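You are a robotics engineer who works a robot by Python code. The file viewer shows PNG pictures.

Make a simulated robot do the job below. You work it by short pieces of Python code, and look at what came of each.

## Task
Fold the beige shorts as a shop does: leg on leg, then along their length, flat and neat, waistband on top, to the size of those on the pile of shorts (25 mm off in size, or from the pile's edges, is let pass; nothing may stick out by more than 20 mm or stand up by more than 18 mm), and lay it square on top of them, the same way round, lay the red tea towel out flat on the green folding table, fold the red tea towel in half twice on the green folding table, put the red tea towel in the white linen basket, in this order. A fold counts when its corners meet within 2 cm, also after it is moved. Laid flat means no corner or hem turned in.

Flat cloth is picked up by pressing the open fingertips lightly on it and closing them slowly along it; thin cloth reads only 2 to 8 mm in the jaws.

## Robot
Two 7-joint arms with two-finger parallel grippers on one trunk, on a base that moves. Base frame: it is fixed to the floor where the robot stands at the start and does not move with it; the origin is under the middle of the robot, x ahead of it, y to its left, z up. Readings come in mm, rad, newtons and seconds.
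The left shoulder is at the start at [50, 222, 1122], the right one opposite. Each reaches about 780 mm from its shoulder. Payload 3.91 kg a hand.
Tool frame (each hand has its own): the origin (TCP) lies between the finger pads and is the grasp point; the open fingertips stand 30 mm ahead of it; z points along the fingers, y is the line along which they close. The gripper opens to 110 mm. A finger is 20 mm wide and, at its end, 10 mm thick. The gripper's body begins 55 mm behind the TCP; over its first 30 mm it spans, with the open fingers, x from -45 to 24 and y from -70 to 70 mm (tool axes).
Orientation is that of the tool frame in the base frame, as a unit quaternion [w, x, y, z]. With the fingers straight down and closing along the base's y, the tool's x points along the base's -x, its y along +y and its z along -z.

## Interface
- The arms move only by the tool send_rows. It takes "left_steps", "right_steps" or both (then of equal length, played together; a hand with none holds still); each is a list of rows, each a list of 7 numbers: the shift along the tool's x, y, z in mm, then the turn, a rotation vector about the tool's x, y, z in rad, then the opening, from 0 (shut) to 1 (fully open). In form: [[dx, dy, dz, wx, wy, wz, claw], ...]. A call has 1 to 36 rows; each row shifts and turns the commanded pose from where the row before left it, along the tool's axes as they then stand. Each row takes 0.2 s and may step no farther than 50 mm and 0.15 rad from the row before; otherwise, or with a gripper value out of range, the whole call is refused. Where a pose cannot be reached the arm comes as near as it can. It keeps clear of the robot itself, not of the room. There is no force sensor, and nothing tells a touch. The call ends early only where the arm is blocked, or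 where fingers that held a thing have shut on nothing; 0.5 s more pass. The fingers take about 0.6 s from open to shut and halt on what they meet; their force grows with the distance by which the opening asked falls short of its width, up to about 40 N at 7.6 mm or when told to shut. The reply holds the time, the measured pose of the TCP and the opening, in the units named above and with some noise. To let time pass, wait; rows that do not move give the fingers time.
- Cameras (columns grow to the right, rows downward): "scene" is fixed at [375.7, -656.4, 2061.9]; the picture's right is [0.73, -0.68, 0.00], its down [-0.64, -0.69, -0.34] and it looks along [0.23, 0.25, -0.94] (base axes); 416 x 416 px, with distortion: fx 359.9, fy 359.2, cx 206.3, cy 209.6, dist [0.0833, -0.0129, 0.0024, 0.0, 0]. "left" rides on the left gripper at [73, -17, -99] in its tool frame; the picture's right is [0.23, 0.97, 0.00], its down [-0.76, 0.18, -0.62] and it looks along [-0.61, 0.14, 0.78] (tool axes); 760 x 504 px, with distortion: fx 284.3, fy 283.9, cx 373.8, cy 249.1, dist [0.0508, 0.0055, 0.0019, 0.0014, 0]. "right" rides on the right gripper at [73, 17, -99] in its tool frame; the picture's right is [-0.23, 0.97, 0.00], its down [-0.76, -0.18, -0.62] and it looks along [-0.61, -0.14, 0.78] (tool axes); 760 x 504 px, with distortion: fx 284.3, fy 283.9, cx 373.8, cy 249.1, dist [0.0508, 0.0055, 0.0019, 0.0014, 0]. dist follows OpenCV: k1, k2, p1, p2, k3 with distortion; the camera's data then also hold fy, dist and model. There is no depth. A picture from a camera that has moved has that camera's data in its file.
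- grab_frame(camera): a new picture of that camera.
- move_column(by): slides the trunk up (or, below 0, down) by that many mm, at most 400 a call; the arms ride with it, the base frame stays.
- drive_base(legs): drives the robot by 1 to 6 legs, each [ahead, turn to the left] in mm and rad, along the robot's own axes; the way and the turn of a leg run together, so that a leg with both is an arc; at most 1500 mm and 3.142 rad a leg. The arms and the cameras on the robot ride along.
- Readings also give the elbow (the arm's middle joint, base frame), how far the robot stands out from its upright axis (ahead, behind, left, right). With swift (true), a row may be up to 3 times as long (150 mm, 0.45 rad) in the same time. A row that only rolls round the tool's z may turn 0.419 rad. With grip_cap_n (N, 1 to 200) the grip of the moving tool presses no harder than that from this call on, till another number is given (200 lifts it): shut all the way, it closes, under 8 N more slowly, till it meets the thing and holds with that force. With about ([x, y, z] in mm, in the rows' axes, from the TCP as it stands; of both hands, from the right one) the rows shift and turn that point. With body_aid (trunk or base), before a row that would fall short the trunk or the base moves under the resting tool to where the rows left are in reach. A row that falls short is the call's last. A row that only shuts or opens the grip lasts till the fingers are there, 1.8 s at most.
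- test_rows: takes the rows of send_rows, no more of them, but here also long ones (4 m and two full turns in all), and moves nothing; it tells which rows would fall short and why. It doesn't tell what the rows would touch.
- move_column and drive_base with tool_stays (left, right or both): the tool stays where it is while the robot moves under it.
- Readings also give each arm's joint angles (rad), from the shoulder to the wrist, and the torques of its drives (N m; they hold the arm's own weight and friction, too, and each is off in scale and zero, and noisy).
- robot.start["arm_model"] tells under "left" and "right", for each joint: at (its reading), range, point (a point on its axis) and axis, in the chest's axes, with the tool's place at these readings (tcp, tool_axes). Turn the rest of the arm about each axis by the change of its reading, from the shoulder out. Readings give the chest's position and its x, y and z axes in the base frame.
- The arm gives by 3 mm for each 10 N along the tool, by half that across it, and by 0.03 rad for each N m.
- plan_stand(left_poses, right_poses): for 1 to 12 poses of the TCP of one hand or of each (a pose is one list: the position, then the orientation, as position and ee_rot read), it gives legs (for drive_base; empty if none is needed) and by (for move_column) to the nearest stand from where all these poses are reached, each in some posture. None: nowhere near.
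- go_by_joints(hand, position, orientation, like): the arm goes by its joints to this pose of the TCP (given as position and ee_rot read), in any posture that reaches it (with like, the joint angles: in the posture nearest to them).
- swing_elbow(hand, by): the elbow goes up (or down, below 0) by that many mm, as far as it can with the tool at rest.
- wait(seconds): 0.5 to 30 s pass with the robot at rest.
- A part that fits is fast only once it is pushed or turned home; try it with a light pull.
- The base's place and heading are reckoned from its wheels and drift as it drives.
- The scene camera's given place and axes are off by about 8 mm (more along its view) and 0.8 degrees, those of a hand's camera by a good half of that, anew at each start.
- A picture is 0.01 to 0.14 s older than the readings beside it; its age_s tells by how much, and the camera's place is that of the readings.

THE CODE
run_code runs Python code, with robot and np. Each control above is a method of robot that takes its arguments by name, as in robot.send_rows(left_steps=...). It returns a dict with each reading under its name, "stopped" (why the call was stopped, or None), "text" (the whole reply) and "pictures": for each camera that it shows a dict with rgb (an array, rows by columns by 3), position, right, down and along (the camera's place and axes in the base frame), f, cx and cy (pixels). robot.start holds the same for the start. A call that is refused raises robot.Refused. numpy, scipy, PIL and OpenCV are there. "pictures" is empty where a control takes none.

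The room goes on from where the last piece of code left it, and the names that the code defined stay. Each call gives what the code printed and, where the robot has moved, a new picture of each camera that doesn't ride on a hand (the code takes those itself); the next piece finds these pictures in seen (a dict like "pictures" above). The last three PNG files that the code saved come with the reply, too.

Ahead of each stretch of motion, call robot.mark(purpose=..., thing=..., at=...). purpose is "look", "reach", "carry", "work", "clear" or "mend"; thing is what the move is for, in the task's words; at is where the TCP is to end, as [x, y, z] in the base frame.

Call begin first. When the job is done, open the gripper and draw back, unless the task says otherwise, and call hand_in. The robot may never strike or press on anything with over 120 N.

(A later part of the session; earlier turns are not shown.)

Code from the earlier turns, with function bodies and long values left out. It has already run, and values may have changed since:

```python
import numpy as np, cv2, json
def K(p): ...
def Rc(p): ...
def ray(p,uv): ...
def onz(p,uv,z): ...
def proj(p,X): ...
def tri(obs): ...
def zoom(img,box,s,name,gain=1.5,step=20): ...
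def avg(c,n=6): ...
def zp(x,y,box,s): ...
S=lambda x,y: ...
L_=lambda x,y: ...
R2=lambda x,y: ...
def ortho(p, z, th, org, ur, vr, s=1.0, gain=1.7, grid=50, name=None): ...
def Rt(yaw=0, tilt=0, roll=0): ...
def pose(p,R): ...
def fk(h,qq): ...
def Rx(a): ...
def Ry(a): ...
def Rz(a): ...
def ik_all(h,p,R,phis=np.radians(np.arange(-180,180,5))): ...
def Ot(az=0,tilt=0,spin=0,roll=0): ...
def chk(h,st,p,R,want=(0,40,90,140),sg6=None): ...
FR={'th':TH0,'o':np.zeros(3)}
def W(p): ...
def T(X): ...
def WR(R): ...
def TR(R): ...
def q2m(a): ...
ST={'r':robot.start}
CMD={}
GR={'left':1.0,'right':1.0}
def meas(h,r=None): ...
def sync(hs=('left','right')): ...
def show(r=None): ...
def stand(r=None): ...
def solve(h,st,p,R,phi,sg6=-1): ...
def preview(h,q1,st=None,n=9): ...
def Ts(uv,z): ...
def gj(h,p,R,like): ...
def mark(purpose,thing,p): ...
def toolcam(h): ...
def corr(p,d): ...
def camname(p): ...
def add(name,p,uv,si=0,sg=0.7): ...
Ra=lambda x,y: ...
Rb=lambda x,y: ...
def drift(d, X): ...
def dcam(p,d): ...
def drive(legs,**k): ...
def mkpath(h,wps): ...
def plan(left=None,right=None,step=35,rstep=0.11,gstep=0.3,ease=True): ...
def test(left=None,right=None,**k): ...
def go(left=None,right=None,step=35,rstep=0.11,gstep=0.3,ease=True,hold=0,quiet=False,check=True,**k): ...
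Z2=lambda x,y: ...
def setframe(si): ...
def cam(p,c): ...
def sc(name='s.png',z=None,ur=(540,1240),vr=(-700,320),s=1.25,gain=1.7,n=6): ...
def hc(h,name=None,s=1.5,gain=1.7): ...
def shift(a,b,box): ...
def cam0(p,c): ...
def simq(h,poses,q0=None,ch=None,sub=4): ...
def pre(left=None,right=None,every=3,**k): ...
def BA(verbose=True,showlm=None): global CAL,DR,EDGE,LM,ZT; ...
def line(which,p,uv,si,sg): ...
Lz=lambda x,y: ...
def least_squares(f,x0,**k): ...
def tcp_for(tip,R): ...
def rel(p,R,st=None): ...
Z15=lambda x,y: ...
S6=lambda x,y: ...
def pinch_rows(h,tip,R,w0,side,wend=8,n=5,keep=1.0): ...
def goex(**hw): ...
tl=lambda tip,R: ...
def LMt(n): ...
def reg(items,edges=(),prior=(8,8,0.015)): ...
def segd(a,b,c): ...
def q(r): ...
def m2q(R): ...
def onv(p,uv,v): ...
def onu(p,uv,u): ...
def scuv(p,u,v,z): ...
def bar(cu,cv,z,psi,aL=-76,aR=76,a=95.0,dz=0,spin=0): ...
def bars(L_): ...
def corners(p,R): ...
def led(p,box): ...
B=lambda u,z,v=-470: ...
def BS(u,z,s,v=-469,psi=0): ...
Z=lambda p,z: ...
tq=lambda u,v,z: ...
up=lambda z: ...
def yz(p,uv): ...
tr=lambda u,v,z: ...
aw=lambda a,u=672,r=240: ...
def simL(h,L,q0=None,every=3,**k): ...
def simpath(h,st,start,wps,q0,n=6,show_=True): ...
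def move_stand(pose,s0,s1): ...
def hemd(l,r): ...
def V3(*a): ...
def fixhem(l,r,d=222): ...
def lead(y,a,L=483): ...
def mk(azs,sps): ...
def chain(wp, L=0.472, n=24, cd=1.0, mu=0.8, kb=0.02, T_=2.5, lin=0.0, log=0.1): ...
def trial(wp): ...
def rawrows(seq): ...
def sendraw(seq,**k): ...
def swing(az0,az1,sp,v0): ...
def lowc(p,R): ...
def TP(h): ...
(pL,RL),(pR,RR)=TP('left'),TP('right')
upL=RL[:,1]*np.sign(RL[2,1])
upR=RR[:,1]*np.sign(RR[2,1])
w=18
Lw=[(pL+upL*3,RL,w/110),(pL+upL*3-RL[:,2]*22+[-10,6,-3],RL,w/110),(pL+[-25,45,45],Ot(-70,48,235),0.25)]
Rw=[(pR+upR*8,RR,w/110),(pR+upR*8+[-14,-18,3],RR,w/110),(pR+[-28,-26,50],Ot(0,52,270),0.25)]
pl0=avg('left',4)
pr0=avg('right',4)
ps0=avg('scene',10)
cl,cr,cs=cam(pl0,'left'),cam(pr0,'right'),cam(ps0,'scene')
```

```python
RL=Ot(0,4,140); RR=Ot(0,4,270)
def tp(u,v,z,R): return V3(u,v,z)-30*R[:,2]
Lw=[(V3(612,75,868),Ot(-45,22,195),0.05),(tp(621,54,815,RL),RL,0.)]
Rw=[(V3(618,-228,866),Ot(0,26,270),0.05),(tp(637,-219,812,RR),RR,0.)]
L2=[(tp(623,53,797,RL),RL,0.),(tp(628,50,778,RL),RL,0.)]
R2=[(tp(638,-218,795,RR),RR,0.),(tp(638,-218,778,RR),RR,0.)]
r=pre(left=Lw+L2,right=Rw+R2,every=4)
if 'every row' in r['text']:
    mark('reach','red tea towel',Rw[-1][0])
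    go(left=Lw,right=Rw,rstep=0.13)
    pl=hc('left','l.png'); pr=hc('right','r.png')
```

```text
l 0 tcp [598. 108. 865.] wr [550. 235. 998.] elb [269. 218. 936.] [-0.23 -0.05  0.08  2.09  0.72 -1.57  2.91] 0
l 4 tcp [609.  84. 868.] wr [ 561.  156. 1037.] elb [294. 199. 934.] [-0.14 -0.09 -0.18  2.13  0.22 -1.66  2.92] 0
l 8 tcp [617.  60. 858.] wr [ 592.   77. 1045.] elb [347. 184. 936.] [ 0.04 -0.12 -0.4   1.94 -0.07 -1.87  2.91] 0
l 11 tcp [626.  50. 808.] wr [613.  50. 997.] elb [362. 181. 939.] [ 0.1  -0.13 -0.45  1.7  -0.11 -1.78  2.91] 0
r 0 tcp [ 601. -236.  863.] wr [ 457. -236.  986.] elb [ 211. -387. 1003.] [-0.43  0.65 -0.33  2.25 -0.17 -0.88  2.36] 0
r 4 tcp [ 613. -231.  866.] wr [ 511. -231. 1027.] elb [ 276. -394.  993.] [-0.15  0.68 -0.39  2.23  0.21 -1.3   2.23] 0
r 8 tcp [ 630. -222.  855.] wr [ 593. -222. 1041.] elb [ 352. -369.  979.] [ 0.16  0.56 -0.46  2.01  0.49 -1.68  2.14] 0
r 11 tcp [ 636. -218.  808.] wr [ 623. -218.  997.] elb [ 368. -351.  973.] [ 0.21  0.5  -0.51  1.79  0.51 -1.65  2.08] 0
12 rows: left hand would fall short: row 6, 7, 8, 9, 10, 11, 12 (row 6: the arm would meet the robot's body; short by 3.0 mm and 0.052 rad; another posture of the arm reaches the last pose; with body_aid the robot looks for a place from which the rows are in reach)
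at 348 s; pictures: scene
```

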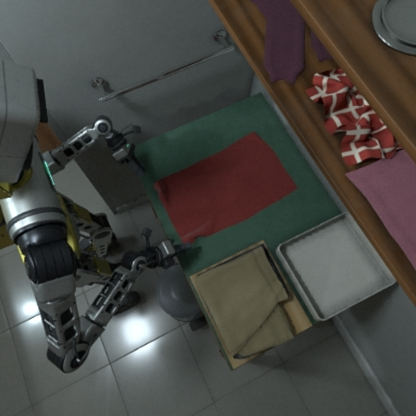

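```python
RL=Ot(0,4,95)
Lw=[(V3(612,80,870),Ot(-45,25,170),0.05),(tp(621,54,815,RL),RL,0.)]
L2=[(tp(623,53,797,RL),RL,0.),(tp(628,50,778,RL),RL,0.)]
r=pre(left=Lw+L2,right=Rw+R2,every=4)
if 'every row' in r['text']:
    mark('reach','red tea towel',Rw[-1][0])
    go(left=Lw,right=Rw,rstep=0.13)
    pl=hc('left','l.png'); pr=hc('right','r.png')
```

```text
l 0 tcp [597. 110. 865.] wr [550. 239. 997.] elb [268. 221. 936.] [-0.23 -0.04  0.09  2.09  0.75 -1.57  2.88] 0
l 4 tcp [606.  96. 869.] wr [ 560.  191. 1027.] elb [292. 242. 933.] [-0.16  0.05 -0.13  2.13  0.49 -1.59  2.79] 0
l 8 tcp [612.  80. 870.] wr [ 555.  137. 1042.] elb [317. 259. 933.] [-0.07  0.12 -0.39  2.14  0.23 -1.61  2.7 ] 0
l 12 tcp [617.  63. 861.] wr [ 590.   87. 1048.] elb [380. 252. 939.] [ 0.15  0.12 -0.57  1.97  0.22 -1.84  2.54] 0
l 16 tcp [626.  50. 808.] wr [613.  50. 997.] elb [405. 244. 945.] [ 0.24  0.1  -0.69  1.7   0.19 -1.77  2.41] 0
r 0 tcp [ 601. -236.  863.] wr [ 455. -236.  984.] elb [ 209. -386. 1003.] [-0.44  0.65 -0.32  2.24 -0.19 -0.86  2.36] 0
r 4 tcp [ 609. -233.  866.] wr [ 491. -233. 1015.] elb [ 254. -396.  997.] [-0.25  0.69 -0.38  2.25  0.09 -1.16  2.27] 0
r 8 tcp [ 618. -228.  866.] wr [ 534. -228. 1037.] elb [ 300. -389.  987.] [-0.05  0.65 -0.41  2.19  0.31 -1.43  2.2 ] 0
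r 12 tcp [ 629. -223.  857.] wr [ 589. -223. 1043.] elb [ 349. -370.  980.] [ 0.15  0.57 -0.45  2.03  0.48 -1.67  2.14] 0
r 16 tcp [ 636. -218.  808.] wr [ 623. -218.  997.] elb [ 368. -351.  973.] [ 0.21  0.5  -0.51  1.79  0.51 -1.65  2.08] 0
17 rows: every row is in reach
13 rows
t 351.1 base [264.  10.] -2.1 chest z 1229.1
left [618.6  55.1 845.3] err [-0.4  1.1  0.4] 0.2 w 0.0 elb [402. 237. 943.] q [ 0.23  0.08 -0.65  1.83  0.16 -1.92  2.38]
right [ 634.2 -219.4  842.3] err [-0.7 -0.4  0.4] 0.2 w 0.0 elb [ 374. -358.  978.] q [ 0.24  0.52 -0.48  1.88  0.55 -1.76  2.11]
at 351 s; pictures: scene, l.png, r.png
```

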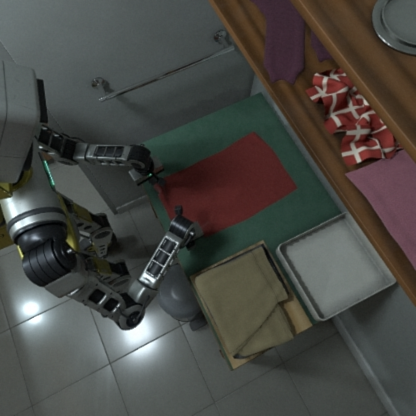

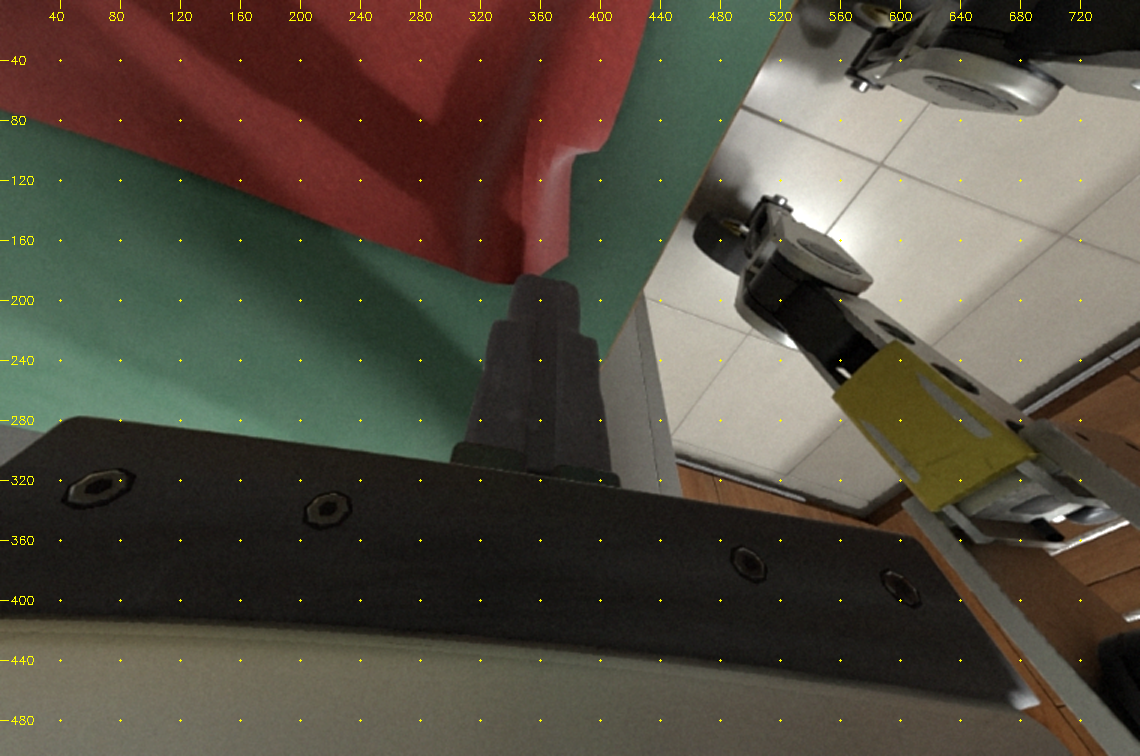

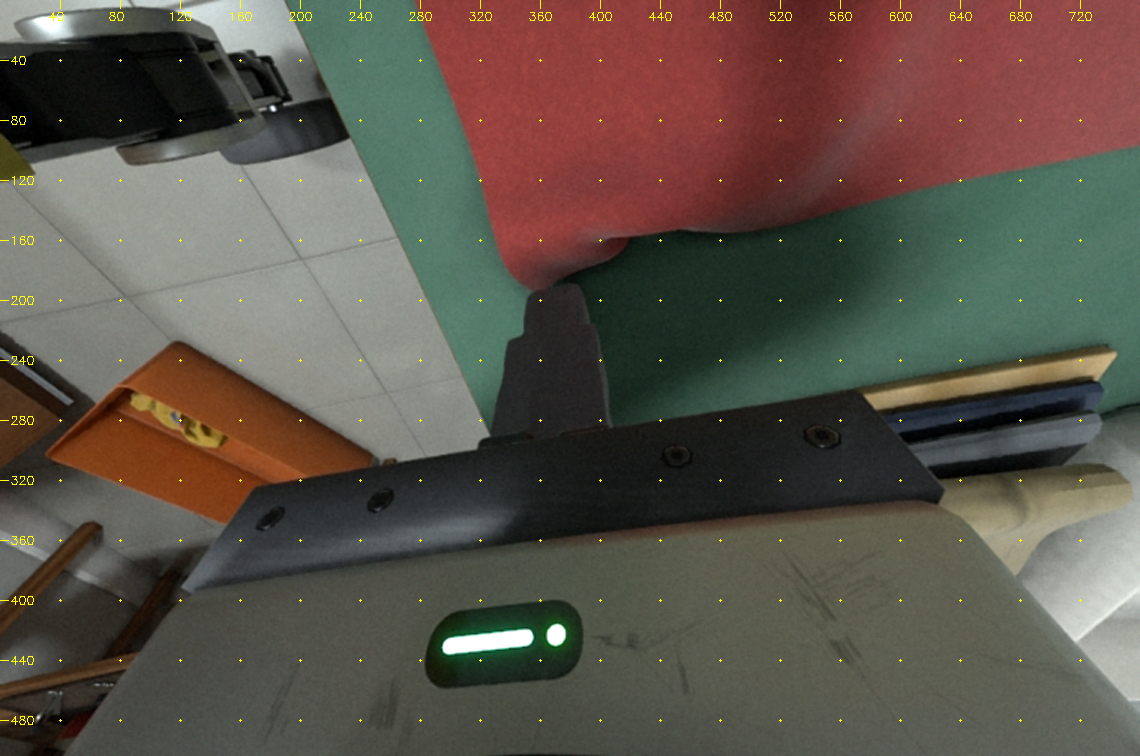

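```python
print(tri([(cl,(343.5,159)),(pl,(379,170))]), tri([(cl,(351,140)),(pl,(350,187))]))
print(tri([(cr,(302,173.5)),(pr,(355,194))]), tri([(cr,(340,121)),(pr,(419,158))]))
L2=[(tp(622,53,797,RL),RL,0.),(tp(626,50,778,RL),RL,0.),(tp(611,61,778,RL),RL,0.)]
R2=[(tp(638,-216,795,RR),RR,0.),(tp(638,-216,778,RR),RR,0.),(tp(629,-220,778,RR),RR,0.)]
mark('work','red tea towel',R2[-1][0])
go(left=L2[:2],right=R2[:2],step=12)
go(left=L2[2:],right=R2[2:],step=6,hold=1)
pl=hc('left','l.png'); pr=hc('right','r.png')
```

```text
(array([615.52 ,  49.565, 780.004]), [0.5, 0.5]) (array([628.1  ,  55.569, 798.829]), [0.3, 0.3])
(array([ 626.144, -223.197,  784.819]), [1.2, 1.2]) (array([ 668.119, -206.903,  788.708]), [0.6, 0.6])
5 rows
t 352.4 base [263.  10.] -2.1 chest z 1229.3
left [622.5  51.  811.4] err [-1.4  1.   3.5] 0.2 w 0.0 elb [396. 235. 942.] q [ 0.21  0.07 -0.65  1.72  0.14 -1.8   2.37]
right [ 635.5 -217.   812. ] err [-0.4 -1.   4.1] 0.2 w 0.0 elb [ 369. -351.  973.] q [ 0.22  0.5  -0.51  1.8   0.51 -1.67  2.09]
6 rows
t 353.7 base [264.  10.] -2.1 chest z 1229.1
left [610.2  59.9 811.4] err [ 1.3 -1.1  3.5] 0.6 w 0.0 elb [383. 245. 938.] q [ 0.16  0.1  -0.65  1.79  0.14 -1.8   2.37]
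right [ 629.2 -219.7  812.1] err [2.3 0.3 4.2] 0.6 w 0.0 elb [ 361. -355.  973.] q [ 0.18  0.52 -0.5   1.83  0.51 -1.66  2.09]
at 354 s; pictures: scene, l.png, r.png
```

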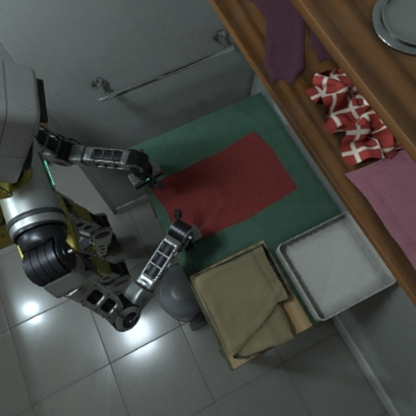

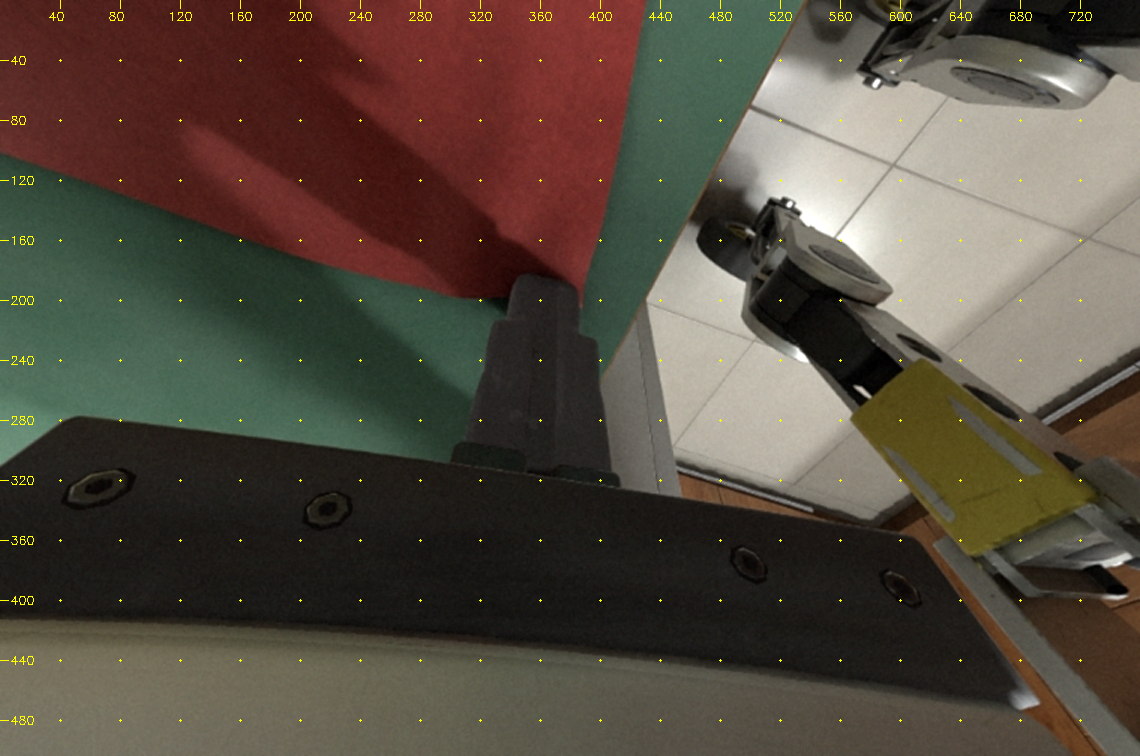

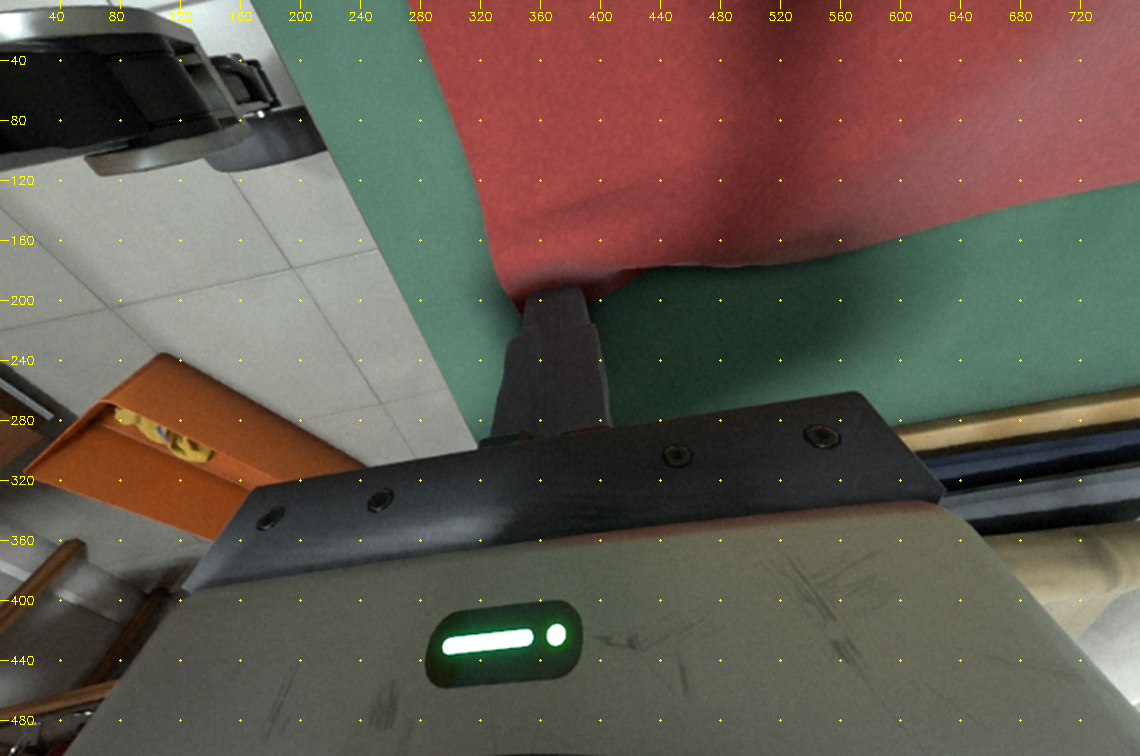

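```python
RLh=Ot(0,10,90); RRh=Ot(0,10,270)
Lw=[(V3(614,60,835),RL,0.),(V3(700,60,885),Ot(0,14,92),0.2),(V3(835,58,900),RLh,40/110)]
Rw=[(V3(632,-219,835),RR,0.),(V3(712,-215,885),Ot(0,14,270),0.2),(V3(850,-210,900),RRh,40/110)]
r=pre(left=Lw,right=Rw,every=4)
if 'every row' in r['text']:
    mark('reach','red tea towel',Rw[-1][0])
    go(left=Lw,right=Rw)
    p=sc('s.png')
    pl=hc('left','l.png'); pr=hc('right','r.png')
```

```text
l 0 tcp [612.  60. 827.] wr [ 598.   60. 1017.] elb [388. 243. 939.] [ 0.18  0.09 -0.64  1.82  0.15 -1.86  2.37] 0
l 4 tcp [722.  60. 889.] wr [ 679.   60. 1074.] elb [468. 229. 971.] [ 0.47  0.05 -0.59  1.65  0.17 -1.82  2.25] 0
l 8 tcp [835.  58. 900.] wr [ 802.   58. 1087.] elb [ 550.  193. 1045.] [ 0.85 -0.06 -0.52  1.    0.26 -1.63  2.07] 0
r 0 tcp [ 630. -219.  827.] wr [ 616. -219. 1017.] elb [ 366. -356.  975.] [ 0.2   0.52 -0.49  1.87  0.53 -1.71  2.1 ] 0
r 4 tcp [ 734. -214.  889.] wr [ 690. -214. 1074.] elb [ 440. -335.  995.] [ 0.49  0.43 -0.49  1.69  0.5  -1.7   2.04] 0
r 8 tcp [ 850. -210.  900.] wr [ 817. -210. 1087.] elb [ 538. -277. 1059.] [ 0.9   0.21 -0.55  0.98  0.51 -1.56  1.84] 0
9 rows: every row is in reach
9 rows
t 356.2 base [264.  10.] -2.1 chest z 1229.5
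left [834.3  58.8 900.5] err [-0.7  0.8  0.5] 0.3 w 38.4 elb [ 549.  194. 1045.] q [ 0.84 -0.05 -0.52  1.01  0.27 -1.63  2.08]
right [ 850.2 -210.5  901.2] err [ 0.2 -0.5  1.2] 0.4 w 40.9 elb [ 539. -277. 1061.] q [ 0.9   0.21 -0.55  0.97  0.51 -1.56  1.83]
at 356 s; pictures: scene, s.png, l.png, r.png
```

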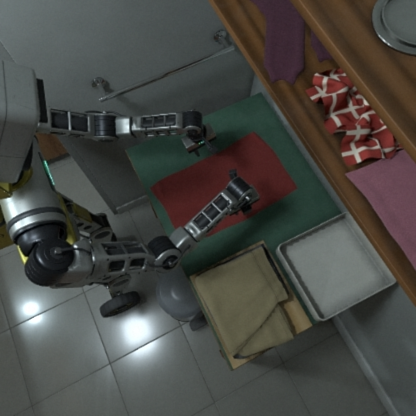

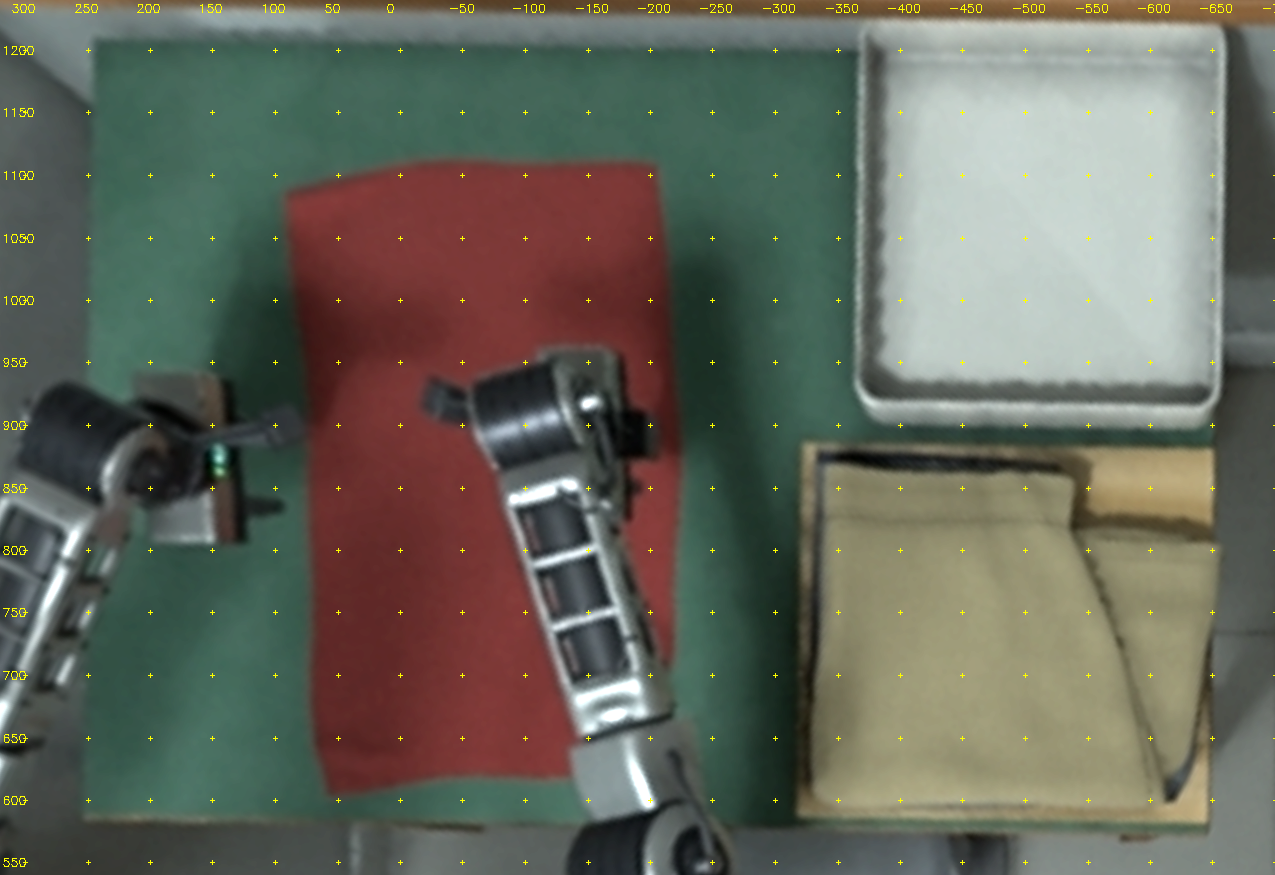

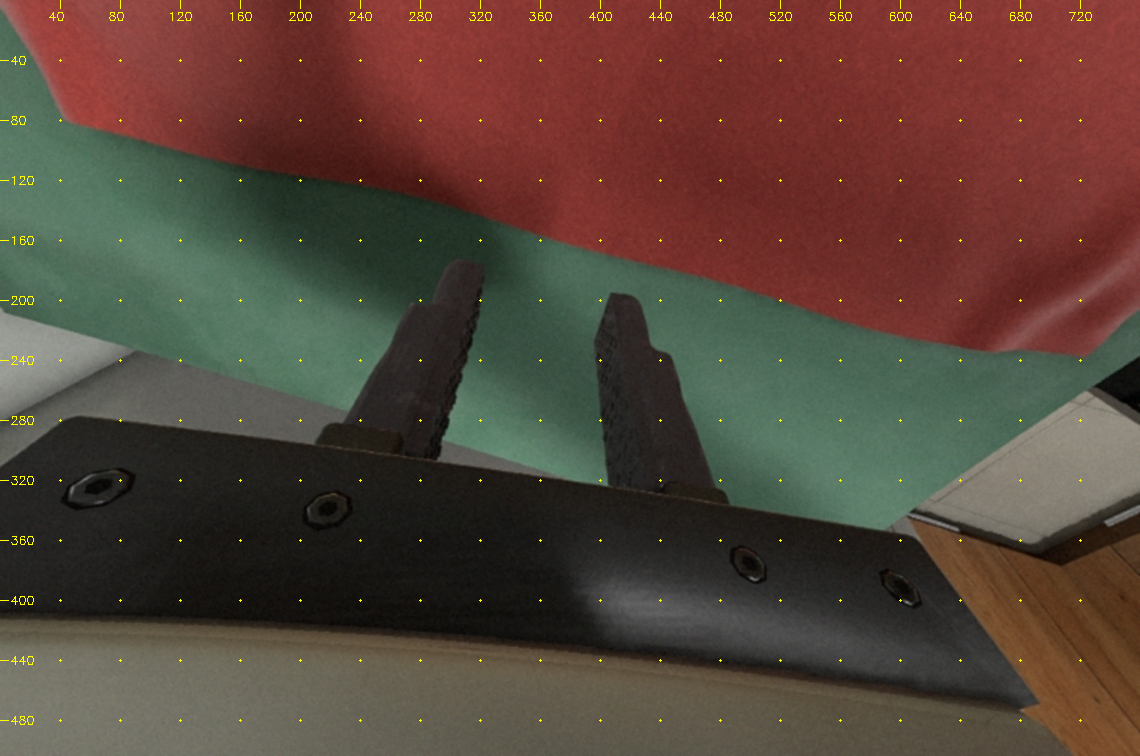

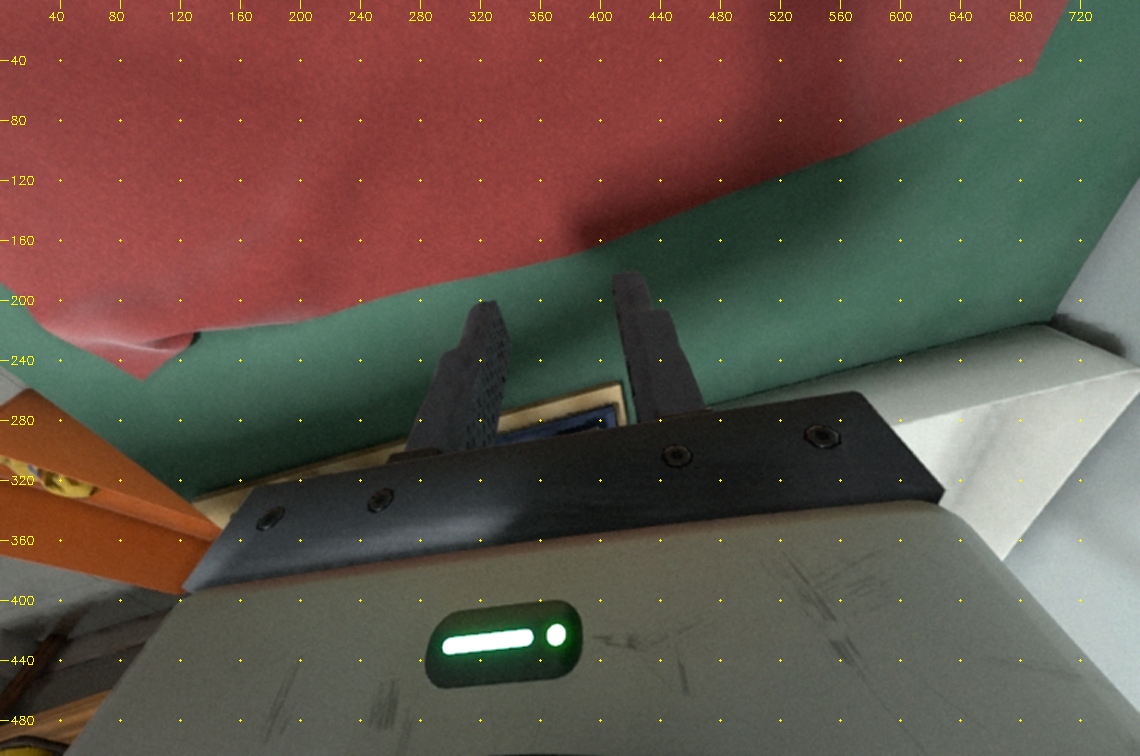

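```python
pr1=avg('right',6); pl1=avg('left',6); ps1=avg('scene',10)
zoom(pr1,(0,160,200,280),6,'r.png',2.0,10); zoom(pl1,(600,140,760,260),6,'l.png',2.2,10); zoom(ps1,(160,205,220,260),15,'s.png',2.2,5)
cr1=cam(pr1,'right'); cl1=cam(pl1,'left')
for uv in ((97,253),(130,228),(128,221),(30,218),(210,212),(300,188),(400,165),(500,128),(600,88),(689,47)): print(uv,onz(cr1,uv,781).round(), onz(cr1,uv,795).round())
for uv in ((43,80),(160,111),(280,133),(400,168),(500,194),(600,222),(660,234),(726,237)): print(uv,onz(cl1,uv,781).round())
```

```text
(97, 253) [ 632. -231.  781.] [ 645. -225.  795.]
(130, 228) [ 668. -218.  781.] [ 679. -213.  795.]
(128, 221) [ 671. -212.  781.] [ 682. -207.  795.]
(30, 218) [ 618. -192.  781.] [ 632. -189.  795.]
(210, 212) [ 729. -223.  781.] [ 736. -217.  795.]
(300, 188) [ 805. -224.  781.] [ 808. -218.  795.]
(400, 165) [ 890. -229.  781.] [ 888. -223.  795.]
(500, 128) [ 975. -224.  781.] [ 968. -218.  795.]
(600, 88) [1052. -217.  781.] [1040. -212.  795.]
(689, 47) [1111. -208.  781.] [1095. -204.  795.]
(43, 80) [1095.   90.  781.]
(160, 111) [1011.   84.  781.]
(280, 133) [919.  72. 781.]
(400, 168) [826.  70. 781.]
(500, 194) [749.  68. 781.]
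(600, 222) [676.  67. 781.]
(660, 234) [637.  64. 781.]
(726, 237) [604.  55. 781.]
at 356 s; pictures: r.png, l.png, s.png
```

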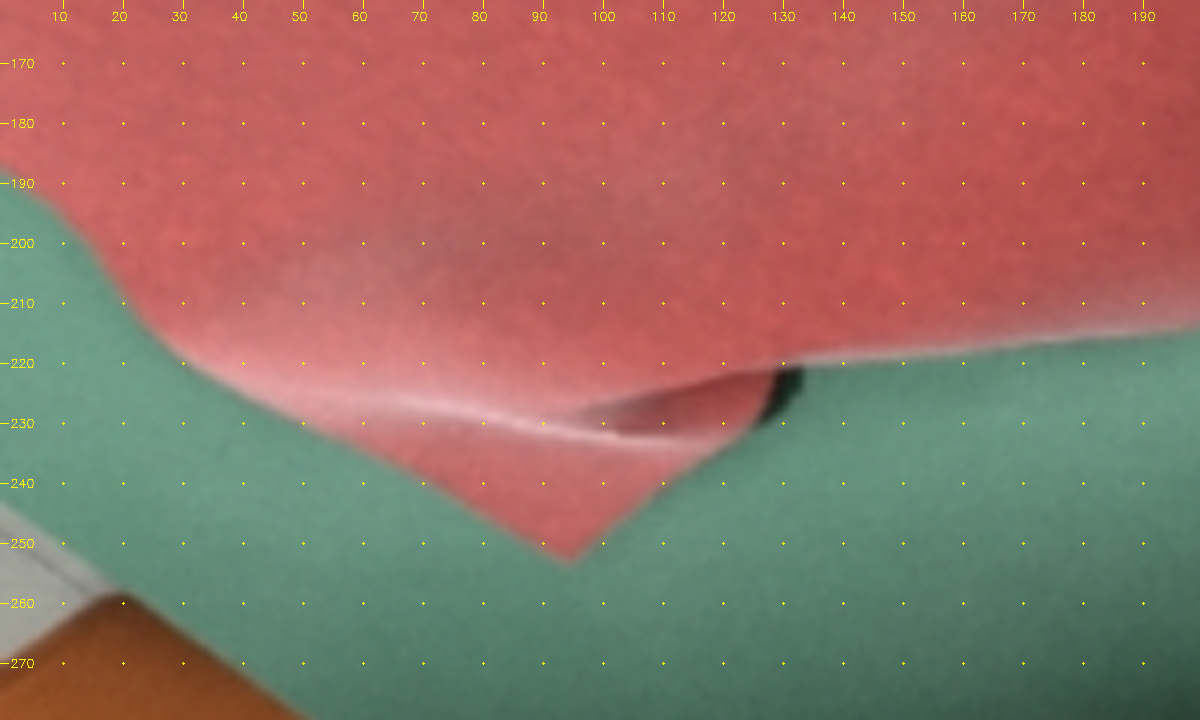

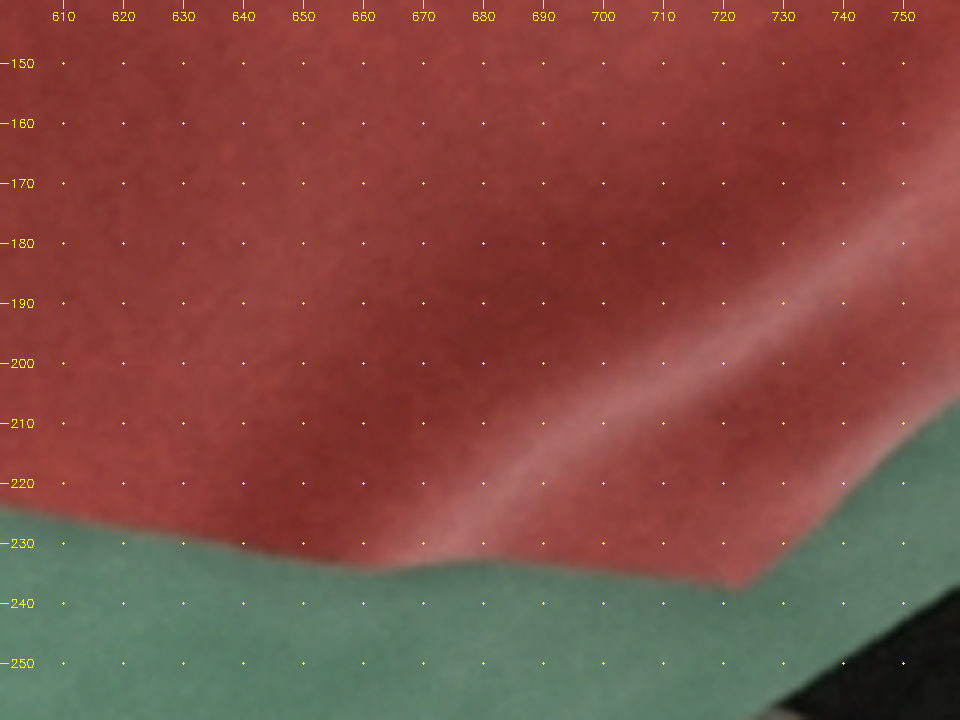

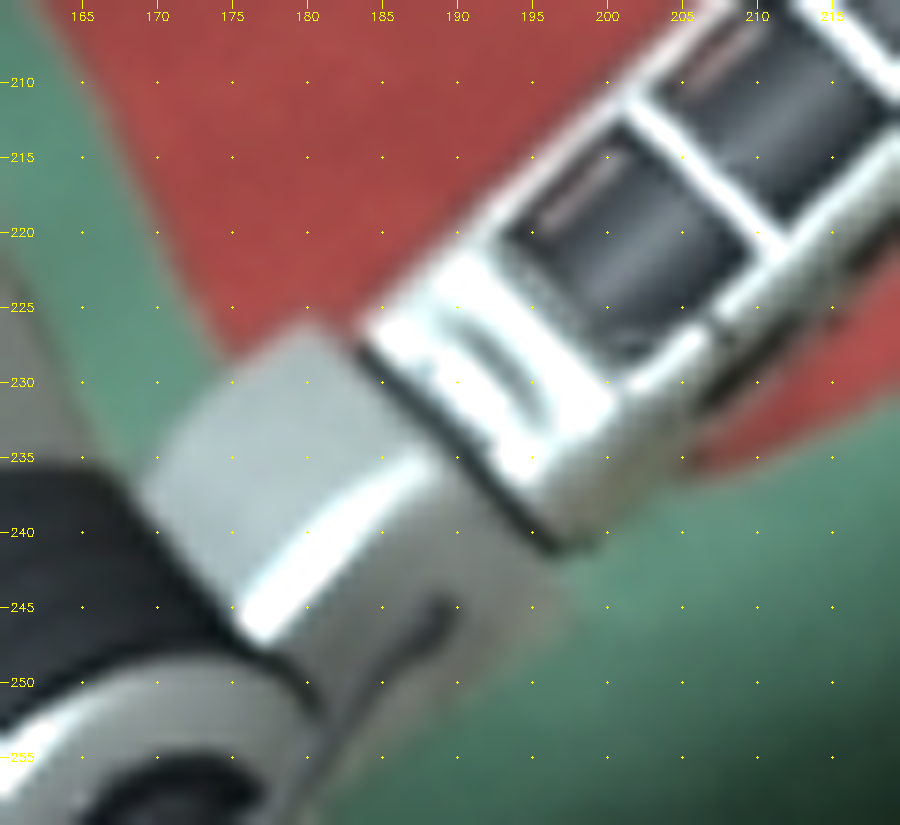

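```python
mark('reach','red tea towel',V3(865,-213,812))
keep={h:CMD[h] for h in CMD}
r=robot.move_column(by=-140,tool_stays='both'); ST['r']=r; show(r); sync()
RL=Ot(0,0,90); RR=Ot(0,0,270)
Lw=[(tp(848,58,800,RL),RL,42/110)]; Rw=[(tp(865,-213,800,RR),RR,42/110)]
r=pre(left=Lw+[(tp(848,58,780,RL),RL,42/110)],right=Rw+[(tp(865,-213,780,RR),RR,42/110)],every=4)
```

```text
t 358.8 base [264.  10.] -2.1 chest z 1091.7
left [834.4  59.  901.6] err [-0.6  1.   1.6] 0.4 w 38.4 elb [581. 190. 956.] q [ 1.04 -0.07 -0.46  1.16  0.32 -1.96  2.1 ]
right [ 849.8 -210.4  901.9] err [-0.2 -0.4  1.9] 0.2 w 40.9 elb [ 564. -286.  972.] q [ 1.09  0.24 -0.51  1.13  0.57 -1.88  1.88]
l 0 tcp [840.  59. 885.] wr [ 814.   58. 1073.] elb [582. 187. 959.] [ 1.05 -0.08 -0.46  1.07  0.33 -1.92  2.08] 0
l 3 tcp [848.  58. 810.] wr [ 848.   58. 1000.] elb [585. 172. 970.] [ 1.09 -0.13 -0.46  0.69  0.35 -1.74  2.  ] 0
r 0 tcp [ 856. -211.  885.] wr [ 830. -211. 1074.] elb [ 568. -279.  976.] [ 1.1   0.22 -0.52  1.02  0.57 -1.85  1.85] 0
r 3 tcp [ 865. -213.  810.] wr [ 865. -213. 1000.] elb [ 579. -249.  990.] [ 1.16  0.11 -0.56  0.59  0.56 -1.66  1.73] 0
4 rows: every row is in reach
at 359 s; pictures: scene
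```

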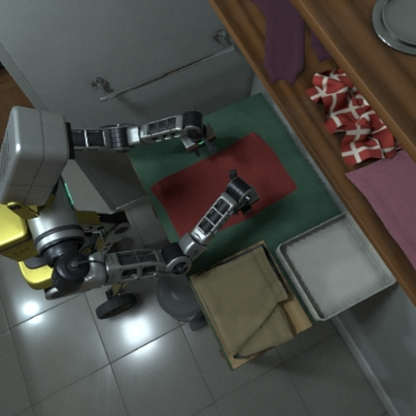

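```python
show()
RL=Ot(0,0,90); RR=Ot(0,0,270); w0=42
Lw=[(tp(848,58,798,RL),RL,w0/110),(tp(848,58,780.3,RL),RL,w0/110)]
Rw=[(tp(865,-213,798,RR),RR,w0/110),(tp(865,-213,780.3,RR),RR,w0/110)]
mark('reach','red tea towel',Rw[-1][0])
go(left=Lw,right=Rw,step=22)
pl=hc('left','l.png'); pr=hc('right','r.png')
```

```text
t 358.8 base [264.  10.] -2.1 chest z 1091.7
left [834.4  59.  901.6] err [0. 0. 0.] 0.0 w 38.4 elb [581. 190. 956.] q [ 1.04 -0.07 -0.46  1.16  0.32 -1.96  2.1 ]
right [ 849.8 -210.4  901.9] err [0. 0. 0.] 0.0 w 40.9 elb [ 564. -286.  972.] q [ 1.09  0.24 -0.51  1.13  0.57 -1.88  1.88]
6 rows
t 360.3 base [263.  10.] -2.1 chest z 1092.0
left [847.7  58.2 811.5] err [-0.3  0.2  1.2] 0.1 w 41.4 elb [585. 171. 971.] q [ 1.09 -0.13 -0.44  0.69  0.34 -1.74  2.  ]
right [ 865.2 -212.3  811.8] err [0.2 0.7 1.5] 0.3 w 40.9 elb [ 579. -248.  990.] q [ 1.16  0.11 -0.55  0.59  0.54 -1.66  1.73]
at 360 s; pictures: scene, l.png, r.png
```

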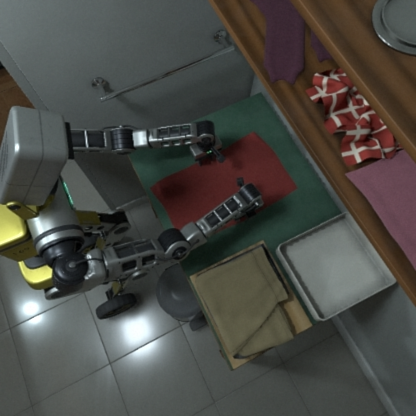

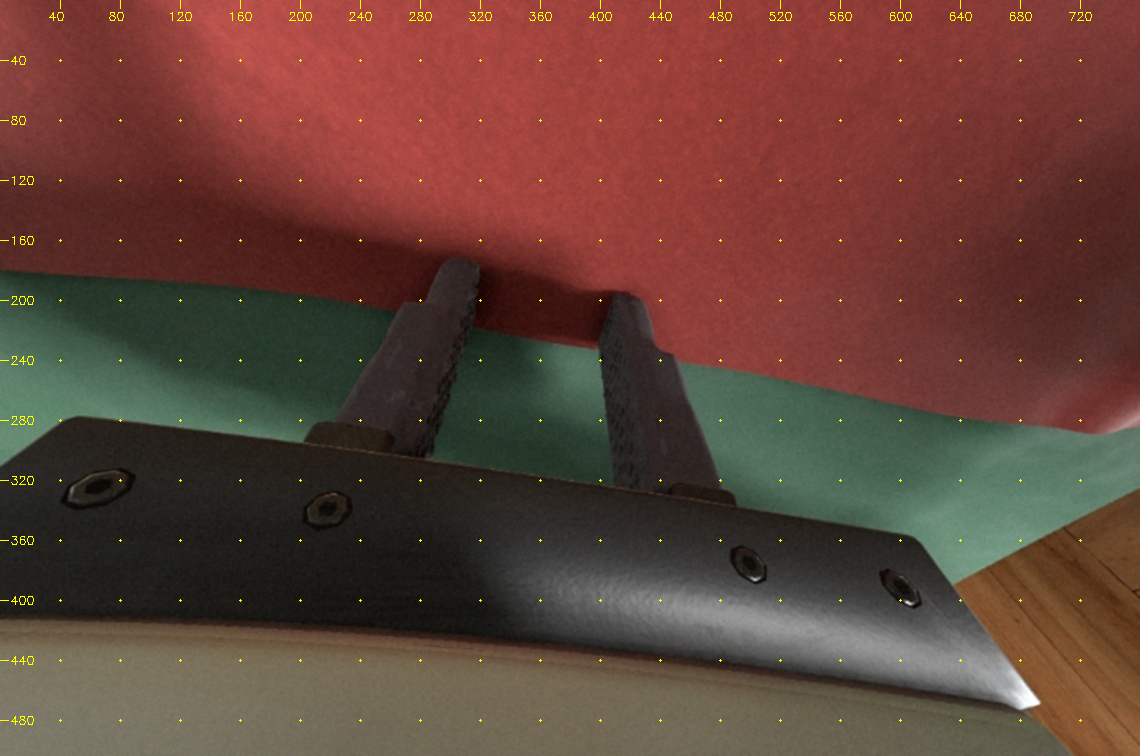

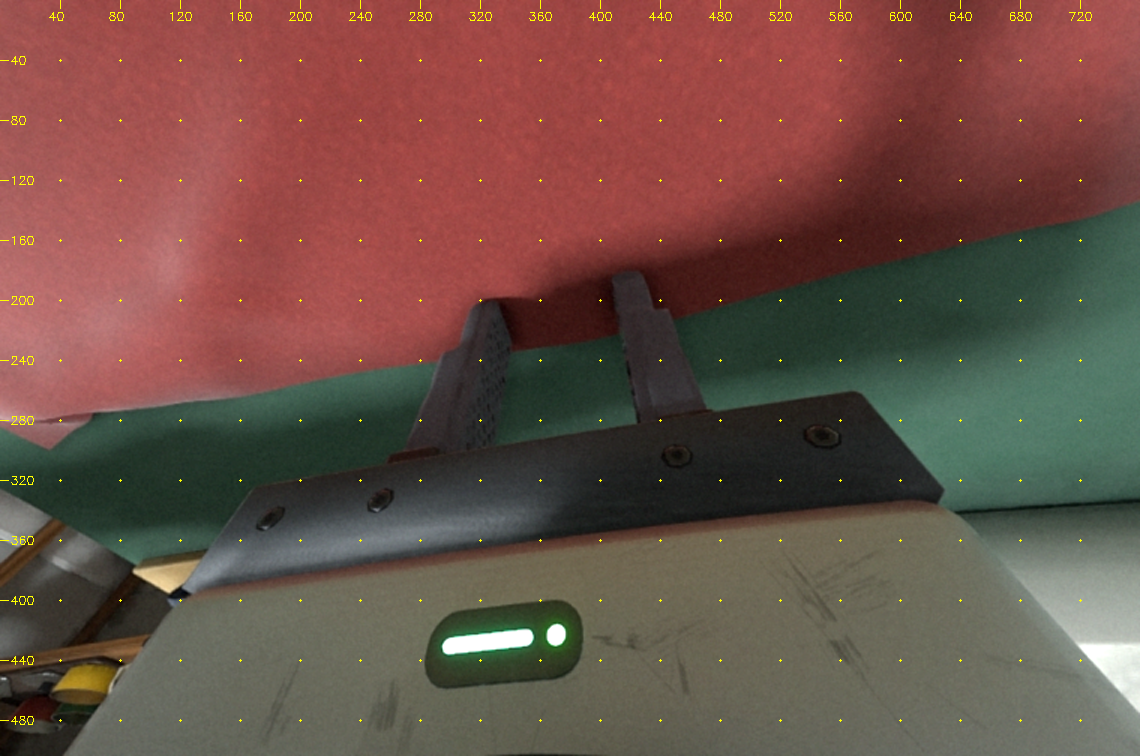

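```python
mark('work','red tea towel',Rw[-1][0])
rows=[[0,0,0,0,0,0,w/110] for w in (36,30,24,18,12,6,0,0)]
r=robot.send_rows(left_steps=rows,right_steps=rows); ST['r']=r; GR['left']=GR['right']=0.; show(r)
p=sc('s.png')
pl=hc('left','l.png'); pr=hc('right','r.png')
```

```text
t 363.5 base [264.  10.] -2.1 chest z 1091.7
left [847.4  57.1 811.5] err [-0.6 -0.9  1.2] 0.4 w 2.0 elb [585. 171. 971.] q [ 1.09 -0.13 -0.44  0.69  0.34 -1.74  2.  ]
right [ 865.6 -212.4  811.8] err [0.6 0.6 1.5] 0.3 w 2.0 elb [ 579. -248.  991.] q [ 1.17  0.11 -0.55  0.58  0.54 -1.66  1.72]
at 364 s; pictures: scene, s.png, l.png, r.png
```

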